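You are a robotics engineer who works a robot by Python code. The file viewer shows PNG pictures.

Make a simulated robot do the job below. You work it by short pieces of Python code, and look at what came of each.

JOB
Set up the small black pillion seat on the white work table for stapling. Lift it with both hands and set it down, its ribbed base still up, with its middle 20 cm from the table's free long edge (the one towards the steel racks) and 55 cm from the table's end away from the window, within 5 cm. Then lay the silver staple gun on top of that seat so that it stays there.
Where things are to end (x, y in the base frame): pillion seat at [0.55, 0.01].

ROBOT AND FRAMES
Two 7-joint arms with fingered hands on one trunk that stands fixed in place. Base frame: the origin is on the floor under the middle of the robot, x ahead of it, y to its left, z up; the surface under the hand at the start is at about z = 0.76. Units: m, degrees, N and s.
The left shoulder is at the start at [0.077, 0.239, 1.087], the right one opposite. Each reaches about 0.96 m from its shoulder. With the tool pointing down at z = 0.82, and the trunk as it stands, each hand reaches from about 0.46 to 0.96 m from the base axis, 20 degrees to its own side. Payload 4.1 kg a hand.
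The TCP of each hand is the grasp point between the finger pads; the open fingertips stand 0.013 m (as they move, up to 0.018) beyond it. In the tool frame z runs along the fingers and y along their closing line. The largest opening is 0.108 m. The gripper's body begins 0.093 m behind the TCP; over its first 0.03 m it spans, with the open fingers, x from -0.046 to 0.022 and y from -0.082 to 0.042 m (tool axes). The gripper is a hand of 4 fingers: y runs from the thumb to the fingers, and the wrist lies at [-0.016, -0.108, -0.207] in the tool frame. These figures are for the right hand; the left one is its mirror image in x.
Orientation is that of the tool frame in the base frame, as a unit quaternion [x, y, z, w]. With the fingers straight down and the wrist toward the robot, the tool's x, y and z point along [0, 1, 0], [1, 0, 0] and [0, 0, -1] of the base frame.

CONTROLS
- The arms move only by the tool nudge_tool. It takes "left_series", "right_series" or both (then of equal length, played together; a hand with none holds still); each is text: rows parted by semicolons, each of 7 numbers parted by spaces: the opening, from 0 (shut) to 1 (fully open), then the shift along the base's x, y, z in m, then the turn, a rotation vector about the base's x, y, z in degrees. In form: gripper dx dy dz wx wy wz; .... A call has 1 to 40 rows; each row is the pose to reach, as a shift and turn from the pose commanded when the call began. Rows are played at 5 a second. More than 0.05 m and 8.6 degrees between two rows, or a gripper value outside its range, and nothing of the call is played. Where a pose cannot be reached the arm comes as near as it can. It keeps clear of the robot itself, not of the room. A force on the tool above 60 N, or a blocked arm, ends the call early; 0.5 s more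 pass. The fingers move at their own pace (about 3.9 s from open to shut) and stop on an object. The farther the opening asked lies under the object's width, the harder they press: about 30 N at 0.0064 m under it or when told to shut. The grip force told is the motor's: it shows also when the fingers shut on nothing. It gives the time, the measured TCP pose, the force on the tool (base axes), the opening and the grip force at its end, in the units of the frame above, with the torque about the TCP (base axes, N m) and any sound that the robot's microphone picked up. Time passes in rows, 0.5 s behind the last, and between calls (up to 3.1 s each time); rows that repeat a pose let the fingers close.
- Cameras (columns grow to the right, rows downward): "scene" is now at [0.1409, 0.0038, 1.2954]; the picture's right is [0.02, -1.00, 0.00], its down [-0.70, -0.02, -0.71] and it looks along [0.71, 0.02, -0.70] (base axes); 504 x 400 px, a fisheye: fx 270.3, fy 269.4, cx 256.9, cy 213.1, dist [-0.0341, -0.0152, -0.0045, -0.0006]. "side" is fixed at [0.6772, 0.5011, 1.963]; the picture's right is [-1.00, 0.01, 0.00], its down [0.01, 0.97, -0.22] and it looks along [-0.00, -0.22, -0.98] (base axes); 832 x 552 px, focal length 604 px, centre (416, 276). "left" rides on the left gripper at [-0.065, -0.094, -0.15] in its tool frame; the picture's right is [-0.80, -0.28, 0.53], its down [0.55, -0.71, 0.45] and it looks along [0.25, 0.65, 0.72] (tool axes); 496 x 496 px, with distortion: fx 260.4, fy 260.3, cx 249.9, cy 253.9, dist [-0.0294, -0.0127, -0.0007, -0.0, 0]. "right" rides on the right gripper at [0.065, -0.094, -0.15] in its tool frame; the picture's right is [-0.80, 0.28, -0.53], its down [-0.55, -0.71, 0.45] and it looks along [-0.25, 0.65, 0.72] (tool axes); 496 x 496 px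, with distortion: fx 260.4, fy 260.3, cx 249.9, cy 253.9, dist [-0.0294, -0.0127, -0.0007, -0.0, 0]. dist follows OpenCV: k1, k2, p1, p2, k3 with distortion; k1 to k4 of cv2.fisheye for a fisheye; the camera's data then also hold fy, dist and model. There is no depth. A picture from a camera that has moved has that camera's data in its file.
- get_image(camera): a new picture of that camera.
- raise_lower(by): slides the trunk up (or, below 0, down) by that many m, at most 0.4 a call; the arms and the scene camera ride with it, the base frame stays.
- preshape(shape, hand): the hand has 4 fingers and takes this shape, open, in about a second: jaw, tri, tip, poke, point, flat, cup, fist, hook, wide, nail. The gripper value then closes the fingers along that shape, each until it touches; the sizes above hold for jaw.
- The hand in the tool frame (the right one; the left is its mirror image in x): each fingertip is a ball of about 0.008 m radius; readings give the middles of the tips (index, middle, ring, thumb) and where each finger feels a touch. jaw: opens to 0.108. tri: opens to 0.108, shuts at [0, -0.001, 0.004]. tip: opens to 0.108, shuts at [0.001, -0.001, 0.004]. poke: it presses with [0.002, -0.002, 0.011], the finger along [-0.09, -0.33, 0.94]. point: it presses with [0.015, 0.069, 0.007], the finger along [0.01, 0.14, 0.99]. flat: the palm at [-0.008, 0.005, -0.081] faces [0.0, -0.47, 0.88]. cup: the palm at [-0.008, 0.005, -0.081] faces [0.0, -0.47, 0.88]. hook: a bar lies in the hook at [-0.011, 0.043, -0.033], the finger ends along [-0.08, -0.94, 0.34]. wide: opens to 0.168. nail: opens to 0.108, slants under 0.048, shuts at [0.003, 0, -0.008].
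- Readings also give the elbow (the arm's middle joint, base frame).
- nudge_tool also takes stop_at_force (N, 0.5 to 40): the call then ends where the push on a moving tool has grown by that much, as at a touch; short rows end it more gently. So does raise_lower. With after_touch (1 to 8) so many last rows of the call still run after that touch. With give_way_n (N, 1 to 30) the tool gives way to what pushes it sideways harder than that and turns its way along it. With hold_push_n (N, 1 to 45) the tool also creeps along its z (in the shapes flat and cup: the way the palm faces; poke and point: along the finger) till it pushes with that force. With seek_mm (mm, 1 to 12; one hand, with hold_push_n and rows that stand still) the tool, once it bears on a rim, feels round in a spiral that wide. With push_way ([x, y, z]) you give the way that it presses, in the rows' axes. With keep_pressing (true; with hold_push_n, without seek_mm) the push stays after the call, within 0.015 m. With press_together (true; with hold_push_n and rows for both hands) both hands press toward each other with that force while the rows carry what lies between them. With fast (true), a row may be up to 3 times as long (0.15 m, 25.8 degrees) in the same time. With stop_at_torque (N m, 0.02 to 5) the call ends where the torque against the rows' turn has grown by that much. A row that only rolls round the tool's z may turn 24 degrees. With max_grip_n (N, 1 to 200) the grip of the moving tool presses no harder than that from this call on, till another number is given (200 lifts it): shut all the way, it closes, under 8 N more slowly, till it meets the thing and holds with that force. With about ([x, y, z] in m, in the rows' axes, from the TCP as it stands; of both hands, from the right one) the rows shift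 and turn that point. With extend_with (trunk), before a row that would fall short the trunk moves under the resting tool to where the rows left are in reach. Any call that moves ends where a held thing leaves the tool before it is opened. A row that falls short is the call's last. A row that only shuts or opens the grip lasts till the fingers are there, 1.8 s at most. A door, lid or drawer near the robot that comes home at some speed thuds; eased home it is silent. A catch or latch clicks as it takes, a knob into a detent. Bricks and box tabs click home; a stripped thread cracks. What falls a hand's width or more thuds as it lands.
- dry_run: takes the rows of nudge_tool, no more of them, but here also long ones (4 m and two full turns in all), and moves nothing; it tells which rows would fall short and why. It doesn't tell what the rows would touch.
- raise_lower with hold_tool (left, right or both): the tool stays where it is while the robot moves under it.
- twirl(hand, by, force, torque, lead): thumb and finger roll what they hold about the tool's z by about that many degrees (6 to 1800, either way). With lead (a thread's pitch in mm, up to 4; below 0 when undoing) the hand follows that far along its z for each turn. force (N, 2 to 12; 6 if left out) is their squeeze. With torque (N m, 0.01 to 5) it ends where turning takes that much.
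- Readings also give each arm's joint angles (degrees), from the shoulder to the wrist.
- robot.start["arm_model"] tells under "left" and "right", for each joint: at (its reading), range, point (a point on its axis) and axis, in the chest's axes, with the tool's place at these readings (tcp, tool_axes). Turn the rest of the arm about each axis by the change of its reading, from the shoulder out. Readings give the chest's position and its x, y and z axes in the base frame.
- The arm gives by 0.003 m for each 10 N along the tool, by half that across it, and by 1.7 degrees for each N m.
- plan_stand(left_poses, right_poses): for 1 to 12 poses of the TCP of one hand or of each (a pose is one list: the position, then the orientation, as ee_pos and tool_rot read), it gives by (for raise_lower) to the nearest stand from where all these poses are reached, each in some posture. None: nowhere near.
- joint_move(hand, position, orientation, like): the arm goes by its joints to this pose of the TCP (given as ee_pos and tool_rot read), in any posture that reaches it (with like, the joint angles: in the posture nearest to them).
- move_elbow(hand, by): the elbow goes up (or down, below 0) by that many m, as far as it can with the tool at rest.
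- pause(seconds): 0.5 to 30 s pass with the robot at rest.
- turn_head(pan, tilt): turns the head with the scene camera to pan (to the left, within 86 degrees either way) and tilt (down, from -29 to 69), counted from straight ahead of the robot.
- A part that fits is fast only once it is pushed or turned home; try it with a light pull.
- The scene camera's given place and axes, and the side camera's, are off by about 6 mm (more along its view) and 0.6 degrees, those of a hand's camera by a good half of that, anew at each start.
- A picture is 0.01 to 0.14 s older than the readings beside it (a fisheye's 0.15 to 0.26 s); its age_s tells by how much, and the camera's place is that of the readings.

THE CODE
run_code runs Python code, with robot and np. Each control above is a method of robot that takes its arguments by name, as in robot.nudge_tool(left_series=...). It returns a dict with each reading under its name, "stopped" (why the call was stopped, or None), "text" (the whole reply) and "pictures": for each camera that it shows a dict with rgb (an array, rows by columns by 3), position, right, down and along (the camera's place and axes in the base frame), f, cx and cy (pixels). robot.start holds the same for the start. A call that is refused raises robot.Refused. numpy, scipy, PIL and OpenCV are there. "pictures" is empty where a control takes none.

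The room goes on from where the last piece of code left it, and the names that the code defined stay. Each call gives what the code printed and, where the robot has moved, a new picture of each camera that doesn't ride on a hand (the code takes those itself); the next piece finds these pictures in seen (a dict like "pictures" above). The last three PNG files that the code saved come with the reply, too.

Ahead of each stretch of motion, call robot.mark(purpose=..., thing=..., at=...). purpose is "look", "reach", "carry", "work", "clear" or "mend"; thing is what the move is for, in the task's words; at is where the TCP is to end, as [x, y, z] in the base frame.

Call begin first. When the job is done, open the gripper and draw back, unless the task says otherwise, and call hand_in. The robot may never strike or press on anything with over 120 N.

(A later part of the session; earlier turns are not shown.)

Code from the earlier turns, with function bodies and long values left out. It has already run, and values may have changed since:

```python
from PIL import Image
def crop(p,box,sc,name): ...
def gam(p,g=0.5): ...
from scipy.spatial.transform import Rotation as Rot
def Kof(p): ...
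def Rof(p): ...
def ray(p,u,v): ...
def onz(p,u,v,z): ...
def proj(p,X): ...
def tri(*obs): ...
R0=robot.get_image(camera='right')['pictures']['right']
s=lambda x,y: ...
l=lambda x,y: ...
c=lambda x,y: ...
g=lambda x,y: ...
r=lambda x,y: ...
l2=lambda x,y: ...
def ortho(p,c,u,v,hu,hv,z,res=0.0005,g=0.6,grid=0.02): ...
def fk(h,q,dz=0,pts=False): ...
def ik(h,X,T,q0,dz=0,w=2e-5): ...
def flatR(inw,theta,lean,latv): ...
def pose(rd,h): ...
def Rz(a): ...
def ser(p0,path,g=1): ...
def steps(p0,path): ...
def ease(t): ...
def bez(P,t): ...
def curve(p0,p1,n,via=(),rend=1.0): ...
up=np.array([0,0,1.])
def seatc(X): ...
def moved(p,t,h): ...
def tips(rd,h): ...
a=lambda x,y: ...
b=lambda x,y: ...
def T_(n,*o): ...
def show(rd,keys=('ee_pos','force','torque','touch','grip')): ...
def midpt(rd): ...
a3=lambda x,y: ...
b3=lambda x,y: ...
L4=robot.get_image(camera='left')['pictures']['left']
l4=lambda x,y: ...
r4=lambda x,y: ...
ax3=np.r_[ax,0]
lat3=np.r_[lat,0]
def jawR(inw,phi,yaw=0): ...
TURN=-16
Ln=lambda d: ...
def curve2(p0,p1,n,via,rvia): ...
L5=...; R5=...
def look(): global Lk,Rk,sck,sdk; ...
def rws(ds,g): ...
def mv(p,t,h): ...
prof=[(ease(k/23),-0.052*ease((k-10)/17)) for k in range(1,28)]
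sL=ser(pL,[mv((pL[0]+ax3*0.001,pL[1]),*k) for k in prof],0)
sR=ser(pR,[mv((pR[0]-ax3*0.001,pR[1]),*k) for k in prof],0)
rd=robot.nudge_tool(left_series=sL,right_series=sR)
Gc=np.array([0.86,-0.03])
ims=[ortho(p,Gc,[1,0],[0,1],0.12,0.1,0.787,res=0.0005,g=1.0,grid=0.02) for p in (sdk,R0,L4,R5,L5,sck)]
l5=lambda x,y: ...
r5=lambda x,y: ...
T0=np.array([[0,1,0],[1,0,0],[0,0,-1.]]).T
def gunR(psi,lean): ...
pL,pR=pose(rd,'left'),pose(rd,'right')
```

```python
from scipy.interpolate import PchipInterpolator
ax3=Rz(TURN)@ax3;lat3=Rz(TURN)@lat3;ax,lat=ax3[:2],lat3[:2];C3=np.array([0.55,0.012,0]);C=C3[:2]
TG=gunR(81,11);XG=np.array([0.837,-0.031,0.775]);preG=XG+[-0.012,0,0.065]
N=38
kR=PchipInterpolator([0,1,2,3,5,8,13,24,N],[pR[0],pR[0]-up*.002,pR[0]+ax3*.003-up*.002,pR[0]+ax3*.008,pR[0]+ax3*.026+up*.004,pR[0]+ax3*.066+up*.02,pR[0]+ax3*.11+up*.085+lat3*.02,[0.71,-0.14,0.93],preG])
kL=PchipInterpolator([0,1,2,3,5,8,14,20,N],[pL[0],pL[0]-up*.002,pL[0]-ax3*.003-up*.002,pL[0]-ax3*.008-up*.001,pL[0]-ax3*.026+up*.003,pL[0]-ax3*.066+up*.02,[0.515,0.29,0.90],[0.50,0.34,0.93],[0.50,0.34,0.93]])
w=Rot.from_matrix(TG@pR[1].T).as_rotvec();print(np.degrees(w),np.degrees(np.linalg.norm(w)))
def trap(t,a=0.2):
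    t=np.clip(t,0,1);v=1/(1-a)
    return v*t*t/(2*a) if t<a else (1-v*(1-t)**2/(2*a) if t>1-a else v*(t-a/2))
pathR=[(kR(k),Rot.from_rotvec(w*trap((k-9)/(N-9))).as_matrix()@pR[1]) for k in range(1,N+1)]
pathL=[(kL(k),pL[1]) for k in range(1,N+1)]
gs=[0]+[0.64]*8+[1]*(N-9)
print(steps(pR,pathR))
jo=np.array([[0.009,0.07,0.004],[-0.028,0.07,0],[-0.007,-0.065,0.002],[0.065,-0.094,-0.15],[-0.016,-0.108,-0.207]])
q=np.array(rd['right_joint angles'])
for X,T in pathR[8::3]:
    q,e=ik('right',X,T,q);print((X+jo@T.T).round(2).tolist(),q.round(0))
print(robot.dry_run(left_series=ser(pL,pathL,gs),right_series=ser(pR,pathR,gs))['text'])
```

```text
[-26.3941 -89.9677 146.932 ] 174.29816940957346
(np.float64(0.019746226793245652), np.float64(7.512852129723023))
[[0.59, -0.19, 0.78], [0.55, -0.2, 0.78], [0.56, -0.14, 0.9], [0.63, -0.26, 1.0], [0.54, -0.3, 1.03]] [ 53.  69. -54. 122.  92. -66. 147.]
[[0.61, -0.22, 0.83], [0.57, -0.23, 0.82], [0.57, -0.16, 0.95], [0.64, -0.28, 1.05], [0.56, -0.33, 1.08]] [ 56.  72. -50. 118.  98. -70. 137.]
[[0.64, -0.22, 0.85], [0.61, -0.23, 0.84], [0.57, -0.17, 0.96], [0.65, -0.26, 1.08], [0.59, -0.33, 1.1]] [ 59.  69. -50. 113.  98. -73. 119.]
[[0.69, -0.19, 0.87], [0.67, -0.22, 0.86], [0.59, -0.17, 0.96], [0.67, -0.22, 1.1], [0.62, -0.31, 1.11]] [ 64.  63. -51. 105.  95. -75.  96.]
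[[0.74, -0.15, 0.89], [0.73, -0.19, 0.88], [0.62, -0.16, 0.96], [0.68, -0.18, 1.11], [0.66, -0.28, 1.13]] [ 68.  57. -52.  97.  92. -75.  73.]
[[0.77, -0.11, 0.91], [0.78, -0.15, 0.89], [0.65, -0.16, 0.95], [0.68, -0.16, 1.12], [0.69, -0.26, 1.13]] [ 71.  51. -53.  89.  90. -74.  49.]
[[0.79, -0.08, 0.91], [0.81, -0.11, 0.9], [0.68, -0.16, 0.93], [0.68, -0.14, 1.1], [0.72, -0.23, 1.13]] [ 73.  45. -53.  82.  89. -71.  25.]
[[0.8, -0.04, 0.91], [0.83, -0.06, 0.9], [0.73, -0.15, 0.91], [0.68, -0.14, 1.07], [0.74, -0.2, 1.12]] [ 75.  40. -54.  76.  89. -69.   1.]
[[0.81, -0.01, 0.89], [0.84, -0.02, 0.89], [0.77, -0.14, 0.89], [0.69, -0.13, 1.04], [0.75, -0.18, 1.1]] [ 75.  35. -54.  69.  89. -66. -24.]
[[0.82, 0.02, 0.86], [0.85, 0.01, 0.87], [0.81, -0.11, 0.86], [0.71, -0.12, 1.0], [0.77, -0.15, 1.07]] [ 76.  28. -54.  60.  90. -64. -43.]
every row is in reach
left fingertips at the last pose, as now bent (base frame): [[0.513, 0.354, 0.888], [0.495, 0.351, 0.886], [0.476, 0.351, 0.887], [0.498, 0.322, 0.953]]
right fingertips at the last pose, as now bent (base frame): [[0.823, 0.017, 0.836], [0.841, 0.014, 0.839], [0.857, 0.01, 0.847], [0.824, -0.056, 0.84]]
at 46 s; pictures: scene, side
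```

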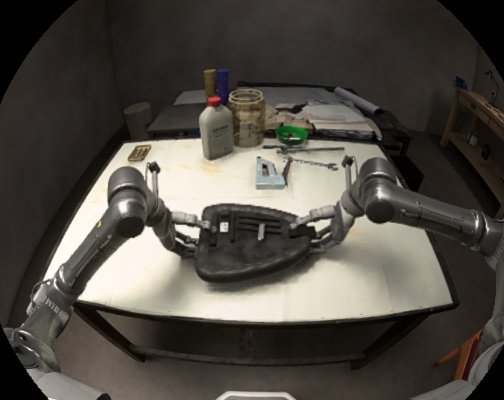

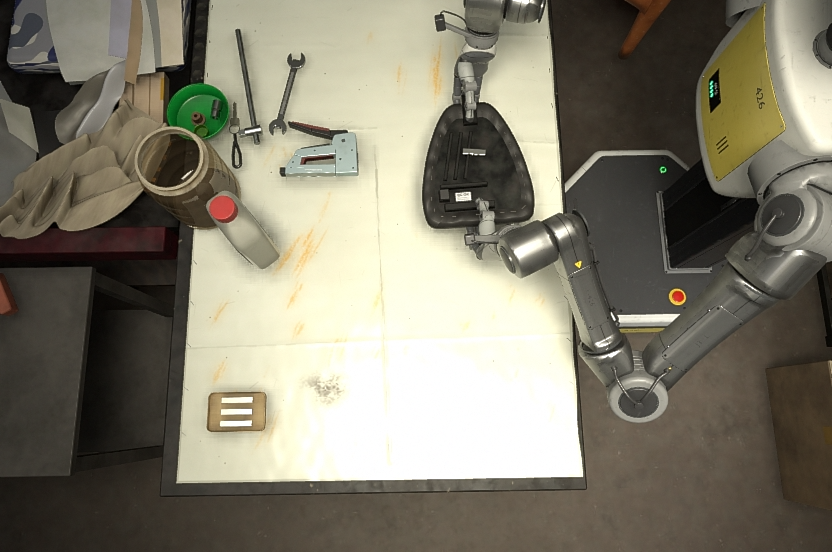

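```python
N=15
eR=pR[0]+ax3*.10+up*.09+lat3*.025;eL=np.array([0.52,0.29,0.91])
kR=PchipInterpolator([0,1,2,3,5,8,N,N+1],[pR[0],pR[0]-up*.002,pR[0]+ax3*.003-up*.002,pR[0]+ax3*.007,pR[0]+ax3*.024+up*.004,pR[0]+ax3*.064+up*.018,eR,eR])
kL=PchipInterpolator([0,1,2,3,5,8,N,N+1],[pL[0],pL[0]-up*.002,pL[0]-ax3*.003-up*.002,pL[0]-ax3*.007-up*.001,pL[0]-ax3*.024+up*.003,pL[0]-ax3*.066+up*.02,eL,eL])
gs=[0]+[0.64]*8+[1]*(N-9)
robot.mark(purpose='clear',thing='pillion seat',at=eR.round(3).tolist())
rd=robot.nudge_tool(left_series=ser(pL,[(kL(k),pL[1]) for k in range(1,N+1)],gs),right_series=ser(pR,[(kR(k),pR[1]) for k in range(1,N+1)],gs));show(rd)
if not rd['stopped']:
    sc6=robot.get_image(camera='scene')['pictures']['scene'];sd6=robot.get_image(camera='side')['pictures']['side'];R6=robot.get_image(camera='right')['pictures']['right']
    robot.mark(purpose='reach',thing='silver staple gun',at=XG.round(3).tolist())
    rd=robot.preshape(shape='wide',hand='right');pR=pose(rd,'right')
    w=Rot.from_matrix(TG@pR[1].T).as_rotvec();assert w[2]>0
    N=27
    pathR=[(bez([pR[0],[0.72,-0.13,0.96],preG],ease(k/N)),Rot.from_rotvec(w*trap(k/N)).as_matrix()@pR[1]) for k in range(1,N+1)]
    print(steps(pR,pathR))
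    rd=robot.nudge_tool(right_series=ser(pR,pathR,0.74));show(rd);print(tips(rd,'right'))
    look()
    ims=[ortho(p,C,ax,lat,0.2,0.14,0.822,res=0.0006) for p in (sd6,sc6,Lk,R6)]
    Image.fromarray(np.vstack([np.hstack(ims[:2]),np.hstack(ims[2:])])).save('a.png')
    crop(gam(Rk,0.9),(0,0,496,496),2,'b.png')
    Image.fromarray(np.hstack([ortho(p,Gc,[1,0],[0,1],0.12,0.1,0.784,res=0.0004,g=1.0) for p in (Rk,Lk)])).save('c.png')
```

```text
stopped: None
clock: 49.8
left_ee_pos: [0.5199, 0.2837, 0.9119]
left_tool_rot: [-0.026, 0.845, -0.526, 0.088]
left_force: [0.0, -0.1, -0.5]
left_torque: [0.04, 0.0, 0.01]
left_grip_width: 0.1036
left_gripper_force: 0.0
left_fingertips: [[-0.0084, 0.0606, 0.0043], [0.0092, 0.0615, 0.004], [0.0288, 0.0626, 0.0009], [0.0071, -0.0613, 0.0015]]
left_joint angles: [19.7, 60.2, 2.1, 130.6, 91.2, -97.7, 148.2]
right_ee_pos: [0.5968, -0.1786, 0.906]
right_tool_rot: [0.846, 0.036, 0.028, -0.531]
right_force: [-0.6, 0.0, 0.3]
right_torque: [0.02, 0.0, -0.02]
right_grip_width: 0.1056
right_gripper_force: 0.0
right_fingertips: [[0.0082, 0.0567, 0.0052], [-0.0095, 0.0617, 0.0038], [-0.0272, 0.0617, 0.0009], [-0.0074, -0.0608, 0.0025]]
right_joint angles: [58.0, 70.5, -49.8, 117.9, 100.2, -70.4, 143.8]
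(np.float64(0.01596486550692654), np.float64(8.068790895451272))
stopped: None
clock: 57.2
left_ee_pos: [0.5201, 0.285, 0.9117]
left_tool_rot: [-0.026, 0.845, -0.526, 0.088]
left_force: [0.4, 0.2, -1.1]
left_torque: [0.01, 0.05, 0.02]
left_grip_width: 0.1036
left_gripper_force: 0.0
left_fingertips: [[-0.0084, 0.0606, 0.0043], [0.0092, 0.0615, 0.004], [0.0288, 0.0626, 0.0009], [0.0071, -0.0613, 0.0015]]
left_joint angles: [19.6, 60.2, 2.2, 130.8, 91.3, -97.6, 148.3]
right_ee_pos: [0.8261, -0.0316, 0.8401]
right_tool_rot: [0.078, 0.992, -0.011, 0.095]
right_force: [-0.8, 0.8, -0.3]
right_torque: [0.0, 0.01, 0.02]
right_grip_width: 0.124
right_gripper_force: 0.1
right_fingertips: [[0.0087, 0.0692, -0.0017], [-0.0105, 0.0697, -0.0016], [-0.0276, 0.0709, -0.0044], [-0.0079, -0.0688, -0.003]]
right_joint angles: [76.4, 24.3, -53.5, 53.6, 89.1, -63.4, -48.3]
[[ 0.8282  0.0381  0.8396]
 [ 0.8469  0.0357  0.8432]
 [ 0.8632  0.0344  0.8492]
 [ 0.8224 -0.1006  0.845 ]]
at 57 s; pictures: scene, side, a.png, b.png, c.png
```

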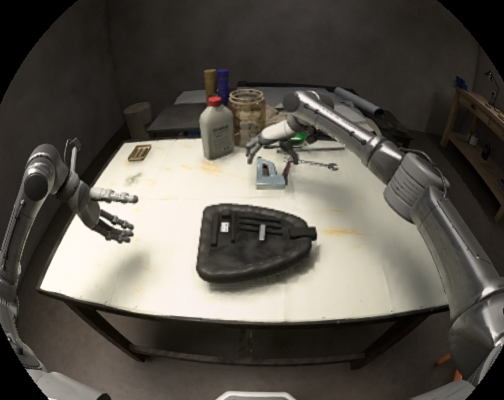

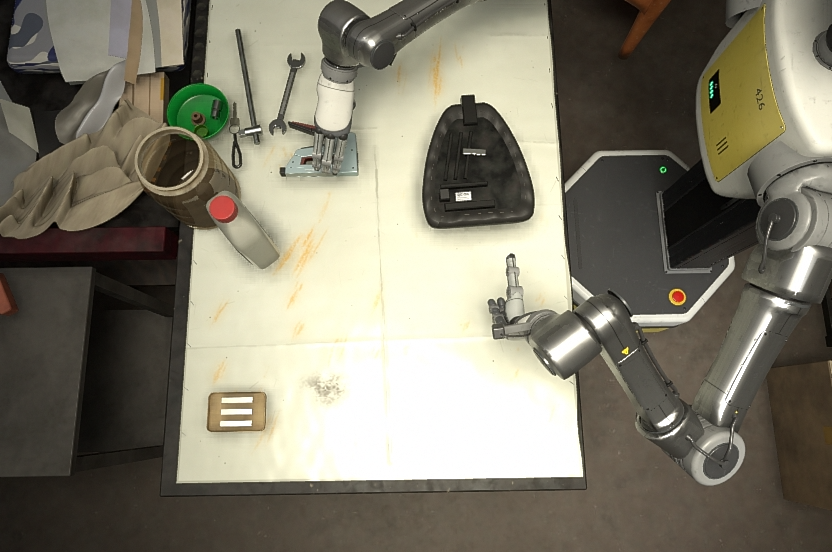

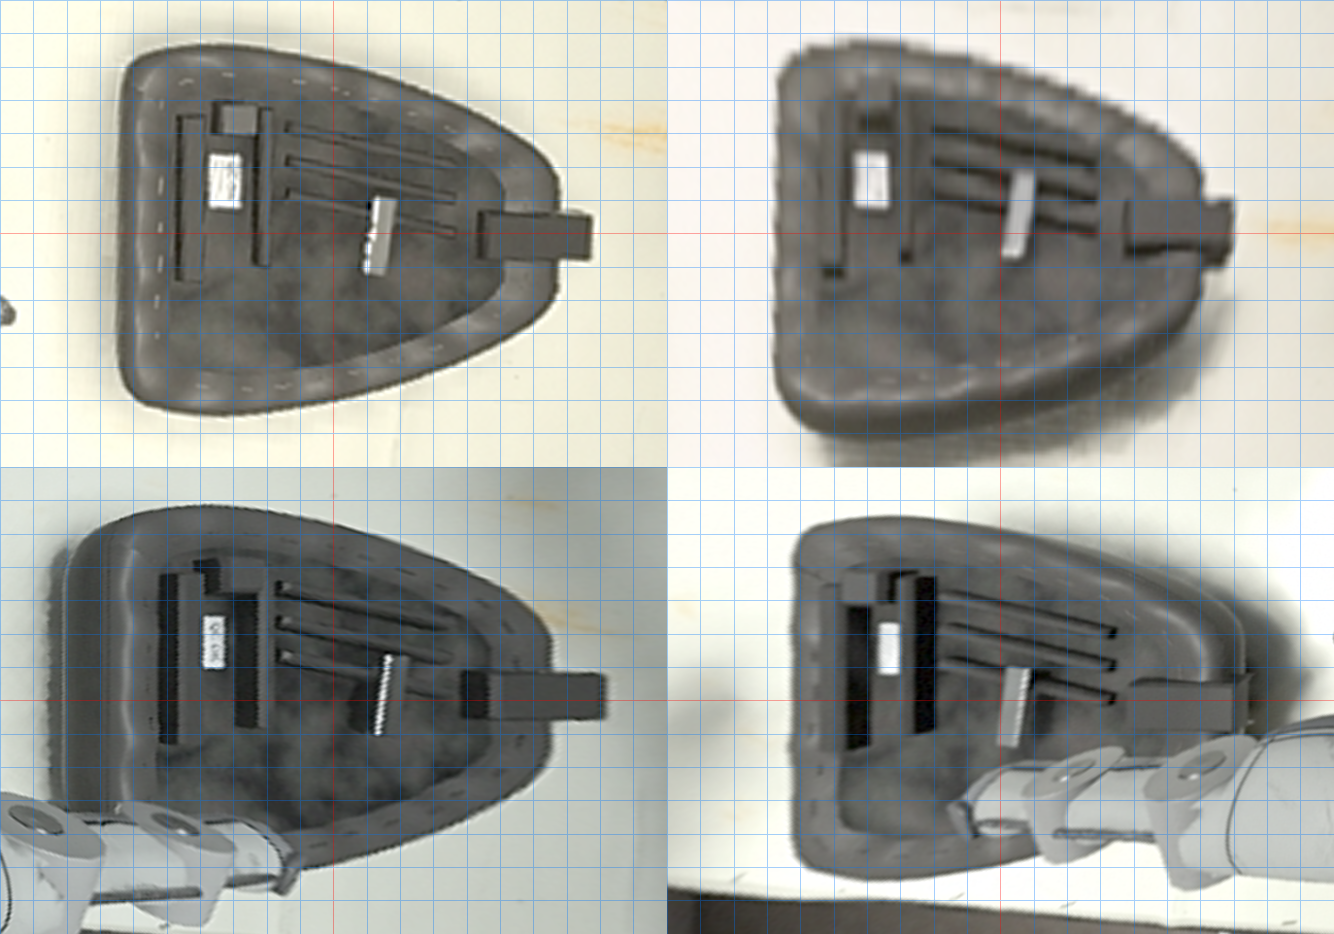

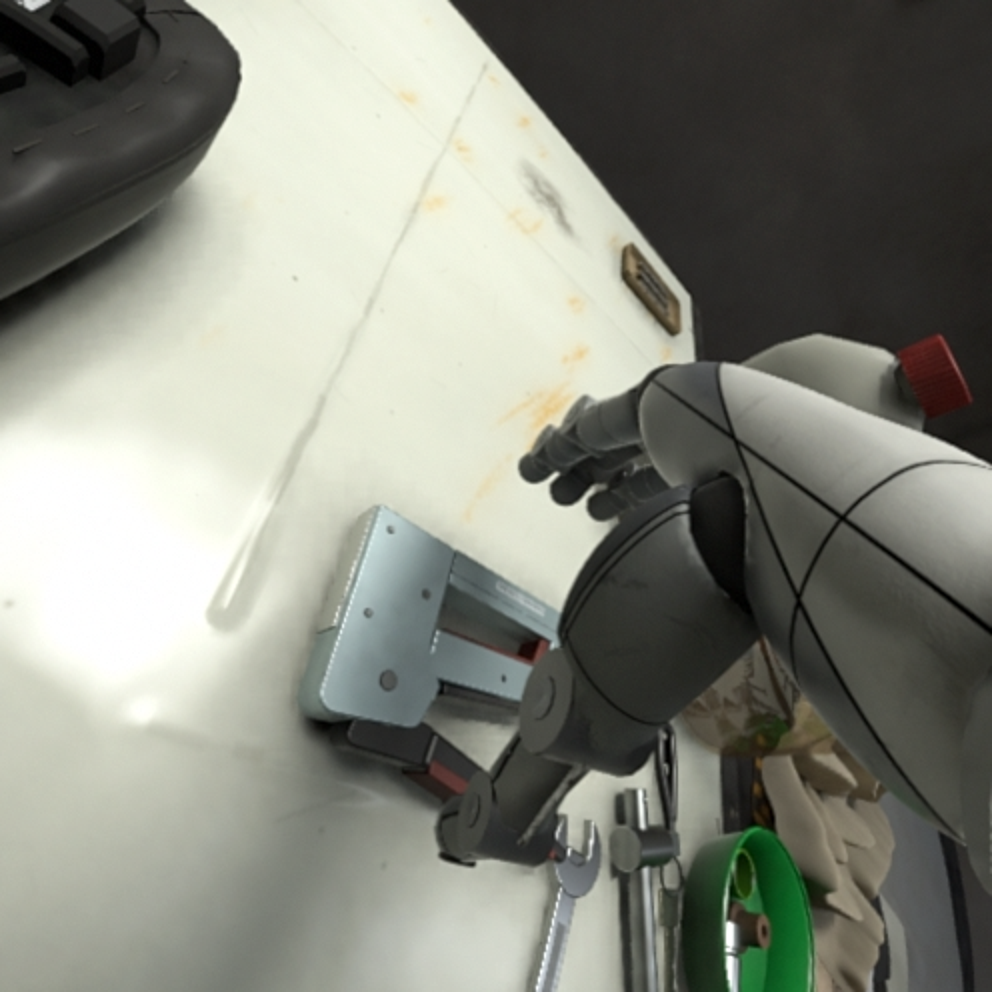

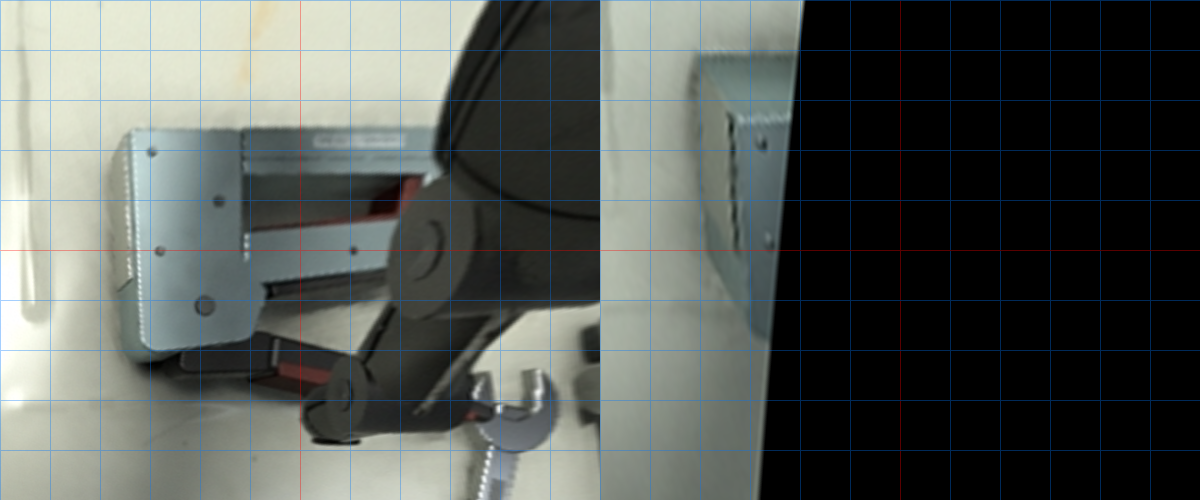

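```python
pR=pose(rd,'right');XG=np.array([0.8345,-0.027,0.7755]);TG=gunR(82,10.5)
path=curve(pR,(XG,TG),8,via=[XG+up*0.04])
d=robot.dry_run(right_series=ser(pR,path,0.74));print(d['text'])
if 'every row is in reach' in d['text']:
    rd=robot.nudge_tool(right_series=ser(pR,path,[0.74]*4+[0.70]*4),max_grip_n=30)
    print(rd['right_ee_pos'],rd['right_force'],rd.get('right_touch'),tips(rd,'right'))
    if not rd['stopped'] and np.linalg.norm(rd['right_force'])<4:
        rd=robot.nudge_tool(right_series='0 0 0 0 0 0 0',max_grip_n=30)
    show(rd);print(tips(rd,'right'))
    look();crop(gam(Rk,0.9),(0,0,496,496),2,'b.png');crop(sck,(220,110,340,210),8,'c.png')
```

```text
every row is in reach
right fingertips at the last pose, as now bent (base frame): [[0.834, 0.042, 0.775], [0.852, 0.04, 0.779], [0.869, 0.039, 0.785], [0.831, -0.097, 0.779]]
[0.8341, -0.029, 0.7753] [-0.3, 0.3, -0.4] None [[ 0.8355  0.0368  0.7728]
 [ 0.8534  0.0353  0.7746]
 [ 0.8688  0.0339  0.7825]
 [ 0.8325 -0.0962  0.7784]]
stopped: None
clock: 61.4
left_ee_pos: [0.5202, 0.2849, 0.9117]
left_tool_rot: [-0.026, 0.845, -0.526, 0.088]
left_force: [-0.5, -0.7, 0.3]
left_mean force: [0.03, -0.07, 0.22]
left_torque: [0.03, -0.02, -0.01]
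left_grip_width: 0.1036
left_gripper_force: 0.0
left_fingertips: [[-0.0084, 0.0606, 0.0043], [0.0092, 0.0615, 0.004], [0.0288, 0.0626, 0.0009], [0.0071, -0.0613, 0.0015]]
left_joint angles: [19.7, 60.2, 2.2, 130.8, 91.2, -97.6, 148.3]
right_ee_pos: [0.8349, -0.029, 0.7758]
right_tool_rot: [0.067, 0.993, -0.008, 0.092]
right_force: [1.2, -0.6, 1.1]
right_mean force: [0.24, 0.18, 0.22]
right_torque: [-0.03, -0.05, 0.09]
right_grip_width: 0.0987
right_gripper_force: 30.2
right_fingertips: [[0.0089, 0.0499, 0.0051], [-0.0085, 0.0523, 0.0037], [-0.0267, 0.0555, 0.0001], [-0.0073, -0.0588, 0.004]]
right_touch: [[0.007, 0.0445, 0.005], [-0.0103, 0.0477, 0.0036], [-0.0285, 0.0499, 0.0002], [-0.0047, -0.0535, -0.0028]]
right_joint angles: [75.4, 16.8, -51.7, 38.3, 90.3, -61.3, -60.7]
[[ 0.8339  0.0215  0.769 ]
 [ 0.8509  0.0216  0.7735]
 [ 0.8684  0.0225  0.7804]
 [ 0.8348 -0.0883  0.7734]]
at 61 s; pictures: scene, side, b.png, c.png
```

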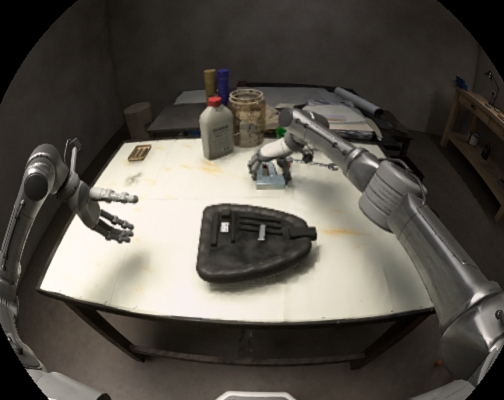

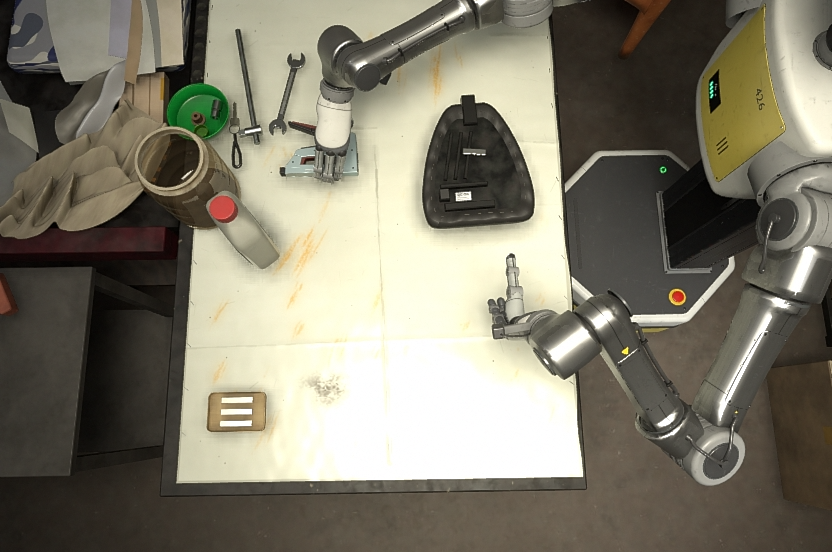

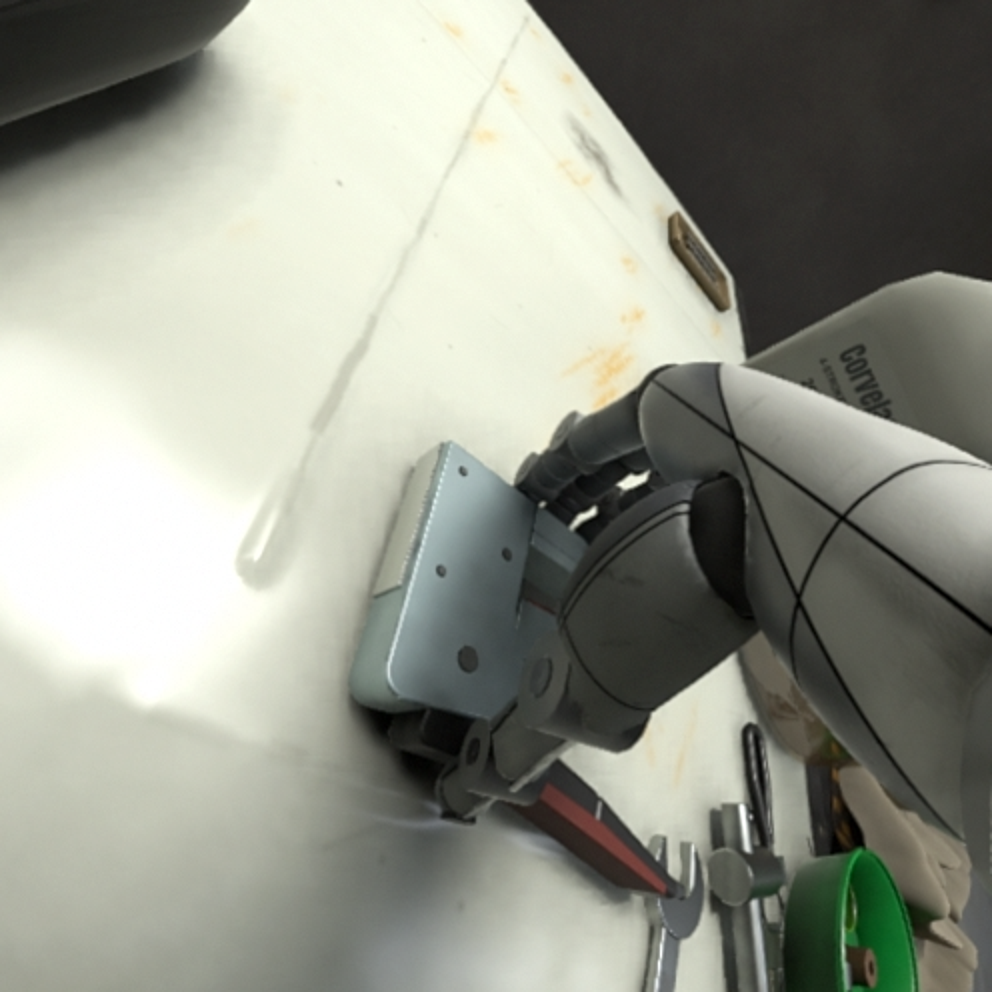

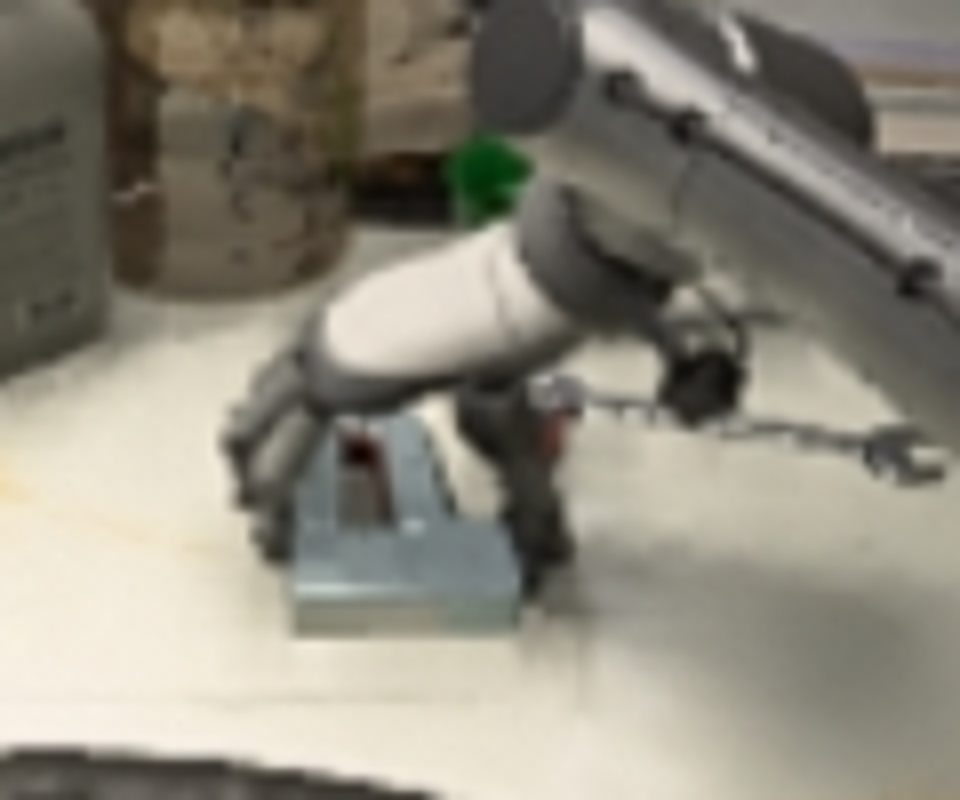

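```python
Rg=Rk;pG=pose(rd,'right')
robot.mark(purpose='carry',thing='silver staple gun',at=[0.535,0.055,0.845])
rd=robot.nudge_tool(right_series=rws([np.array([-0.012*ease(k/6)**2,0,0.035*ease(k/6)]) for k in range(1,7)],0))
show(rd);print(tips(rd,'right'))
look();crop(gam(Rk,0.9),(0,0,496,496),2,'b.png');crop(sck,(220,110,340,210),8,'c.png')
```

```text
stopped: None
clock: 63.1
left_ee_pos: [0.5205, 0.285, 0.9116]
left_tool_rot: [-0.026, 0.845, -0.526, 0.088]
left_force: [1.0, 0.1, 0.0]
left_torque: [0.01, 0.01, -0.01]
left_grip_width: 0.1036
left_gripper_force: 0.1
left_fingertips: [[-0.0084, 0.0606, 0.0043], [0.0092, 0.0615, 0.004], [0.0288, 0.0626, 0.0009], [0.0071, -0.0613, 0.0015]]
left_joint angles: [19.7, 60.3, 2.3, 130.9, 91.4, -97.7, 148.3]
right_ee_pos: [0.8207, -0.0288, 0.8114]
right_tool_rot: [0.069, 0.994, -0.007, 0.09]
right_force: [0.0, 0.6, -5.4]
right_torque: [0.03, 0.11, 0.01]
right_grip_width: 0.0987
right_gripper_force: 29.6
right_fingertips: [[0.0079, 0.0488, 0.0041], [-0.0085, 0.0523, 0.0037], [-0.0267, 0.0555, 0.0001], [-0.0073, -0.0588, 0.004]]
right_touch: [[0.0075, 0.0448, 0.005], [-0.0097, 0.0466, 0.0041], [-0.0281, 0.049, 0.0002], [-0.0052, -0.0524, -0.0028]]
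right_joint angles: [74.8, 23.4, -54.7, 52.7, 90.1, -61.6, -50.5]
[[ 0.8205  0.0205  0.8059]
 [ 0.8369  0.0217  0.8092]
 [ 0.8544  0.0225  0.816 ]
 [ 0.8204 -0.0881  0.8089]]
at 63 s; pictures: scene, side, b.png, c.png
```

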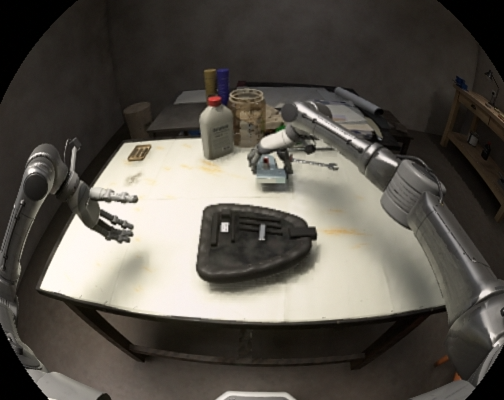

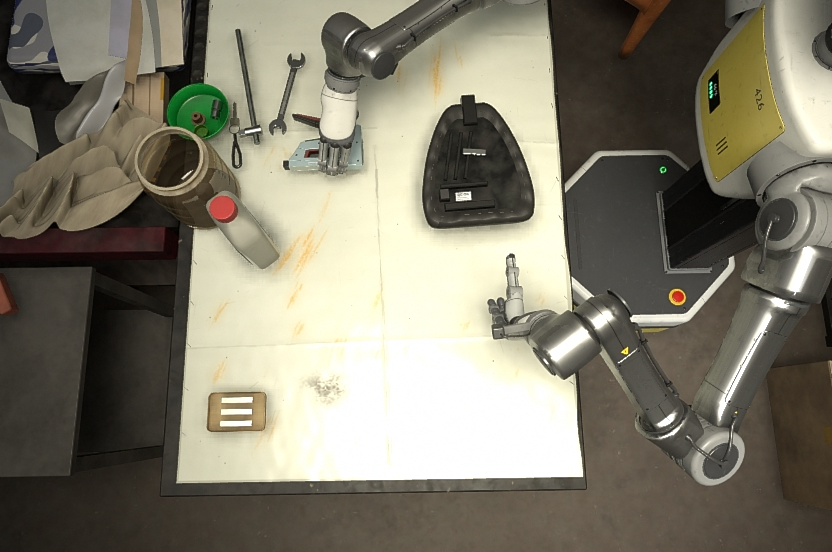

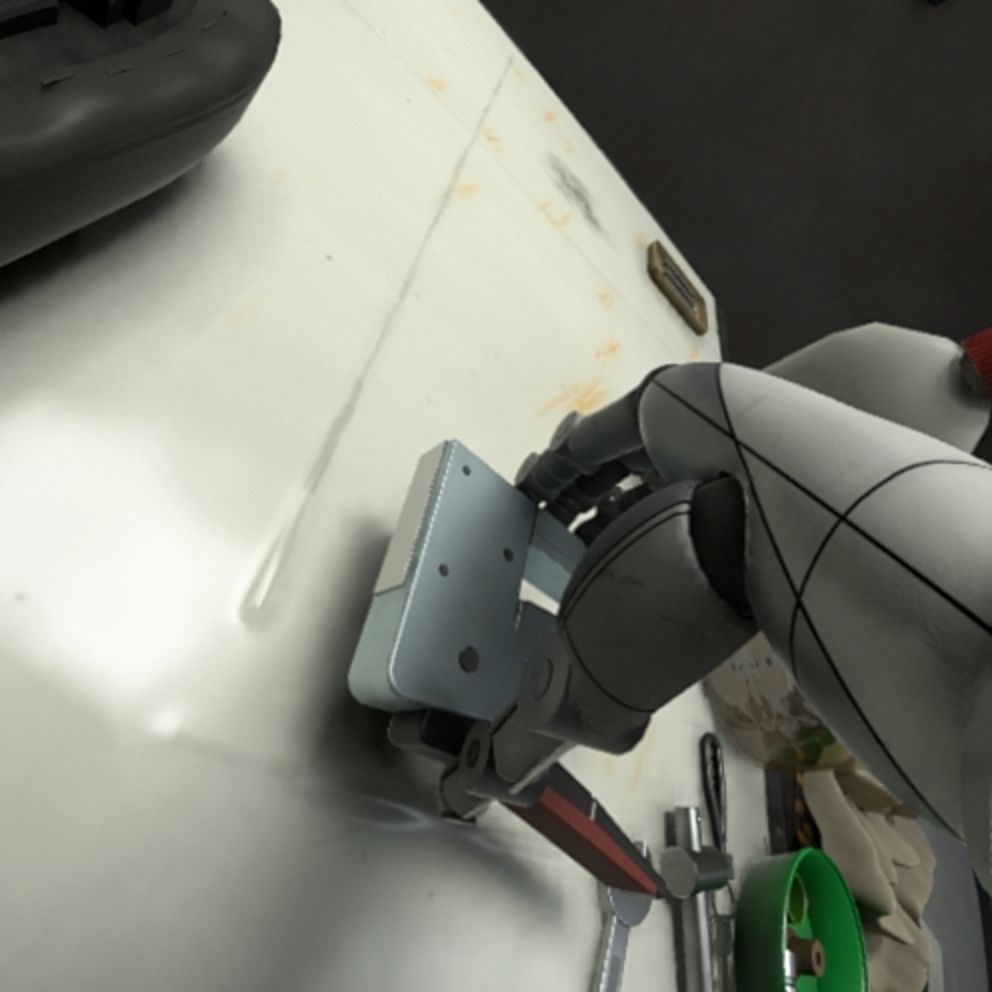

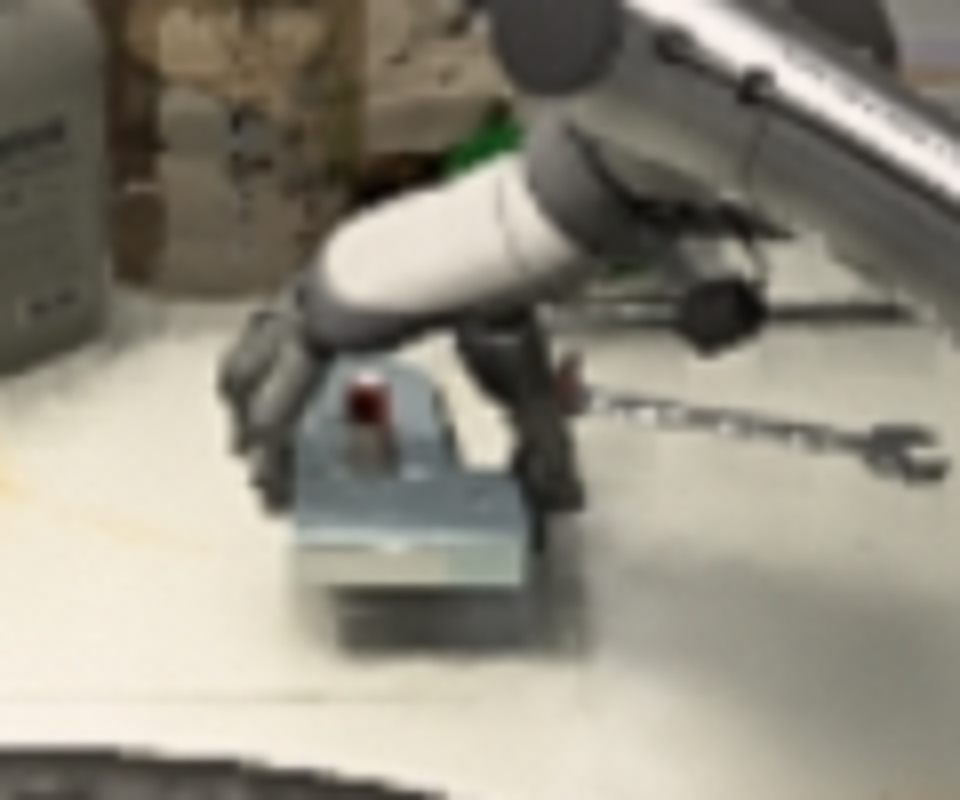

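```python
pR=pose(rd,'right');XP=np.array([0.539,0.034,0.866]);TP=Rz(3)@Rot.from_euler('y',-1.5,degrees=True).as_matrix()@pR[1]
path=curve(pR,(XP,TP),18,via=[[0.79,-0.025,0.92],[0.55,0.033,0.935]])
print(np.array([p[0] for p in path]).T,steps(pR,path))
d=robot.dry_run(right_series=ser(pR,path,0));print(d['text'])
if 'every row is in reach' in d['text']:
    robot.mark(purpose='carry',thing='silver staple gun',at=[0.539,0.034,0.85])
    rd=robot.nudge_tool(right_series=ser(pR,path,0));print(rd['stopped'],rd['right_ee_pos'],rd['right_force'],rd['right_grip_width'])
    if not rd['stopped'] and rd['right_force'][2]<-3:
        rd=robot.nudge_tool(right_series=rws([-up*0.003*k for k in range(1,11)],0),stop_at_force=5)
    show(rd);print(tips(rd,'right'))
    look();crop(gam(Rk,0.7),(0,0,496,496),2,'b.png');crop(gam(sck,0.7),(180,170,340,300),6,'c.png');crop(gam(Lk,0.7),(260,300,460,496),5,'a.png')
```

```text
[[ 0.8198  0.8168  0.8106  0.8     0.7839  0.7623  0.7355  0.7049  0.6725  0.6404  0.611   0.5861  0.5667  0.5532  0.545   0.5409  0.5393  0.539 ]
 [-0.0287 -0.0282 -0.0271 -0.025  -0.0216 -0.0169 -0.0108 -0.0038  0.0037  0.0111  0.0179  0.0237  0.0281  0.0311  0.0329  0.0337  0.034   0.034 ]
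 [ 0.8143  0.8222  0.834   0.8481  0.8629  0.8772  0.8895  0.8991  0.9053  0.9078  0.9067  0.9026  0.896   0.8881  0.8799  0.8728  0.8678  0.866 ]] (np.float64(0.03384520418776521), np.float64(0.27835189656437676))
every row is in reach
right fingertips at the last pose, as now bent (base frame): [[0.537, 0.085, 0.86], [0.553, 0.086, 0.863], [0.57, 0.088, 0.871], [0.542, -0.024, 0.863]]
None [0.5388, 0.0353, 0.8646] [0.7, -0.5, -5.5] 0.0984
stopped: stopped in row 7 (right hand): the force on the tool changed by as much as was asked; the commanded pose now lies on the row's line, as far along as the tool got
clock: 69.1
left_ee_pos: [0.5203, 0.285, 0.9116]
left_tool_rot: [-0.026, 0.845, -0.526, 0.088]
left_force: [-0.2, 0.5, -0.4]
left_torque: [0.0, 0.01, 0.03]
left_grip_width: 0.1036
left_gripper_force: 0.1
left_fingertips: [[-0.0084, 0.0606, 0.0043], [0.0092, 0.0615, 0.004], [0.0288, 0.0626, 0.0009], [0.0071, -0.0613, 0.0015]]
left_joint angles: [19.8, 60.2, 2.2, 130.7, 91.3, -97.7, 148.3]
right_ee_pos: [0.5386, 0.0335, 0.8502]
right_tool_rot: [0.044, 0.993, 0.0, 0.108]
right_force: [0.8, 0.4, -2.5]
right_torque: [0.07, -0.06, 0.04]
right_grip_width: 0.0984
right_gripper_force: 29.8
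right_fingertips: [[0.0087, 0.0494, 0.0049], [-0.0087, 0.0513, 0.0042], [-0.028, 0.054, 0.0018], [-0.0071, -0.0606, 0.0025]]
right_touch: [[0.0084, 0.0432, 0.0053], [-0.0094, 0.0459, 0.0048], [-0.0271, 0.0489, 0.0012], [-0.0044, -0.0531, -0.003]]
right_joint angles: [62.5, 40.2, -61.2, 125.5, 60.4, -64.6, 5.7]
stopped in row 7 (right hand): the force on the tool changed by as much as was asked; the commanded pose now lies on the row's line, as far along as the tool got
[[ 0.5355  0.0834  0.844 ]
 [ 0.5524  0.0838  0.8485]
 [ 0.5709  0.0848  0.855 ]
 [ 0.5407 -0.0275  0.8487]]
at 69 s; pictures: scene, side, b.png, c.png, a.png
```

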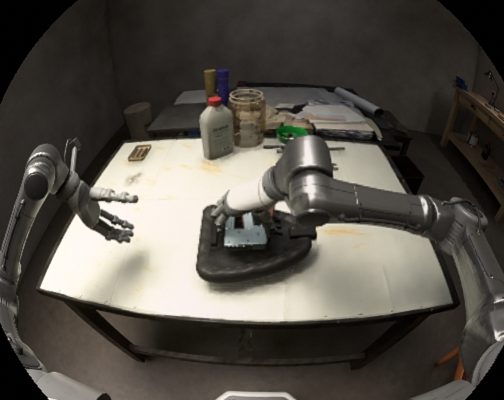

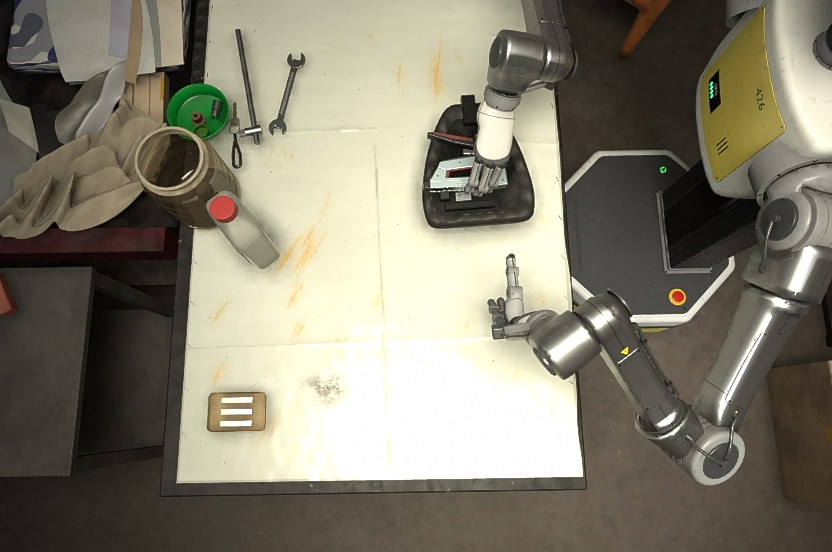

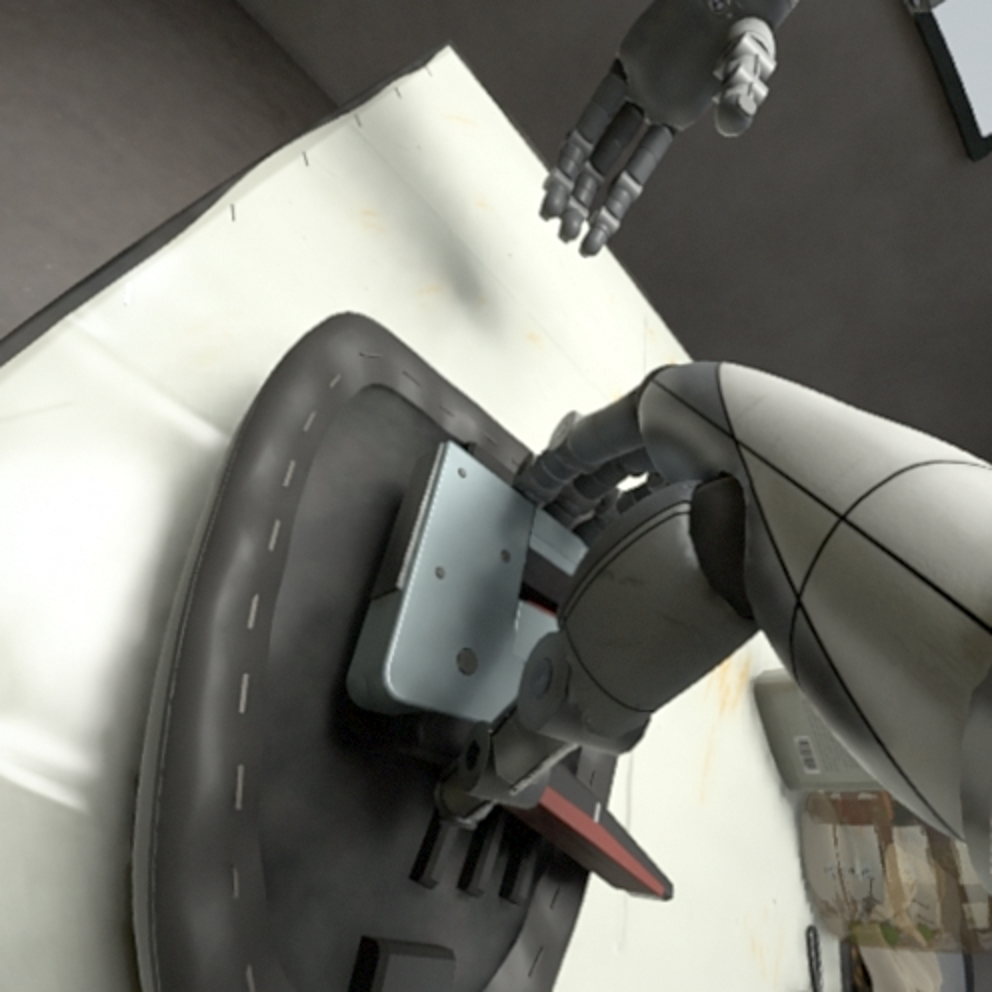

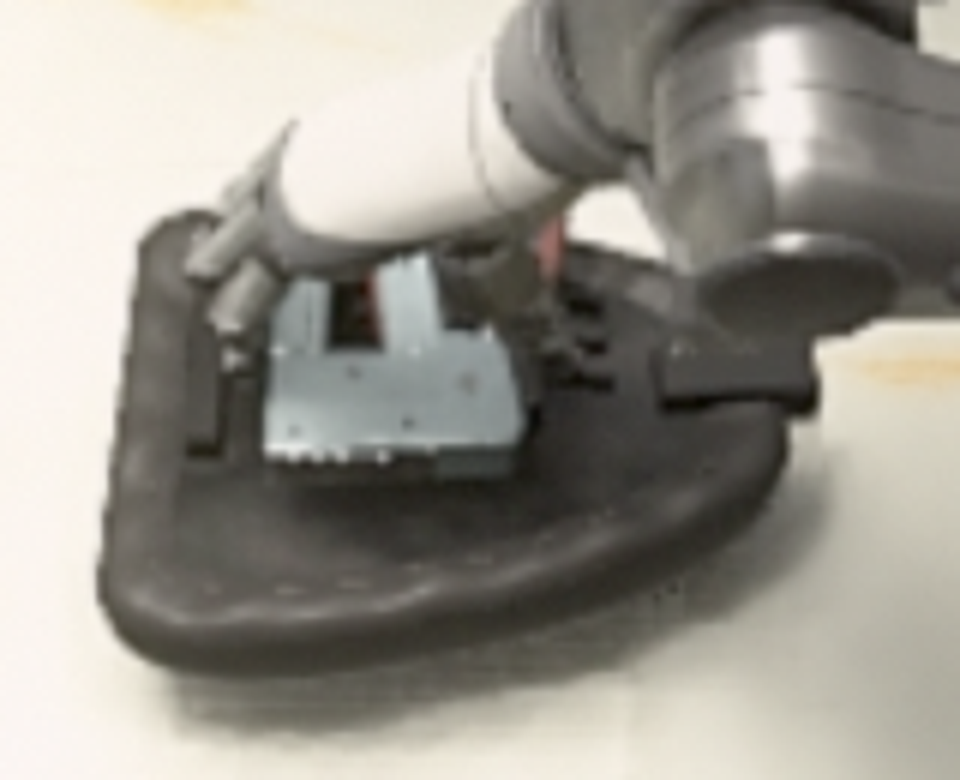

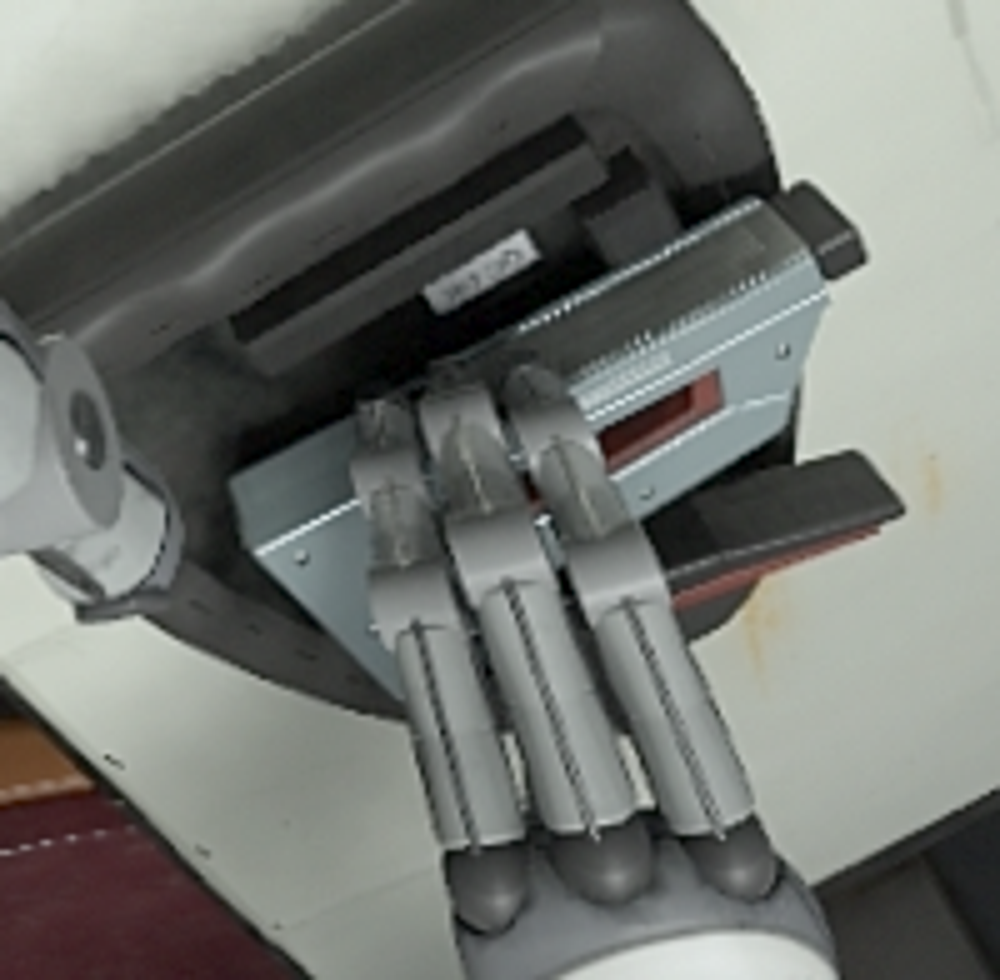

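```python
pR=pose(rd,'right');eR=np.array([0.54,-0.20,0.99])
robot.mark(purpose='clear',thing='silver staple gun',at=eR.tolist())
p1=(pR[0]-up*0.002,pR[1])
path=[p1,p1]+curve(p1,(eR,pR[1]),15,via=[p1[0]+up*0.10,p1[0]+up*0.14+[0,-0.04,0]])
rd=robot.nudge_tool(right_series=ser(pR,path,[0,0.76]+[0.76]*15));show(rd)
look();crop(gam(sdk,0.7),(400,70,560,250),5,'b.png');crop(gam(sck,0.7),(180,170,340,300),6,'c.png');crop(gam(Lk,0.7),(260,300,460,496),5,'a.png')
```

```text
stopped: None
clock: 74.8
left_ee_pos: [0.5204, 0.2841, 0.9108]
left_tool_rot: [-0.026, 0.845, -0.526, 0.088]
left_force: [-0.6, 0.2, -0.2]
left_torque: [0.04, 0.0, -0.01]
left_grip_width: 0.1036
left_gripper_force: 0.1
left_fingertips: [[-0.0084, 0.0606, 0.0043], [0.0092, 0.0615, 0.004], [0.0288, 0.0626, 0.0009], [0.0071, -0.0613, 0.0015]]
left_joint angles: [19.8, 60.2, 2.1, 130.6, 91.3, -97.7, 148.2]
right_ee_pos: [0.5406, -0.1981, 0.9884]
right_tool_rot: [0.043, 0.994, -0.001, 0.105]
right_force: [0.1, 0.2, -0.8]
right_torque: [-0.03, -0.01, 0.01]
right_grip_width: 0.1212
right_gripper_force: 0.1
right_fingertips: [[0.0093, 0.0702, 0.0002], [-0.0092, 0.0711, -0.0013], [-0.0277, 0.0724, -0.0069], [-0.0085, -0.0718, -0.0044]]
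right_joint angles: [59.3, 74.6, -35.6, 128.7, 103.2, -66.6, -21.3]
at 75 s; pictures: scene, side, b.png, c.png, a.png
```

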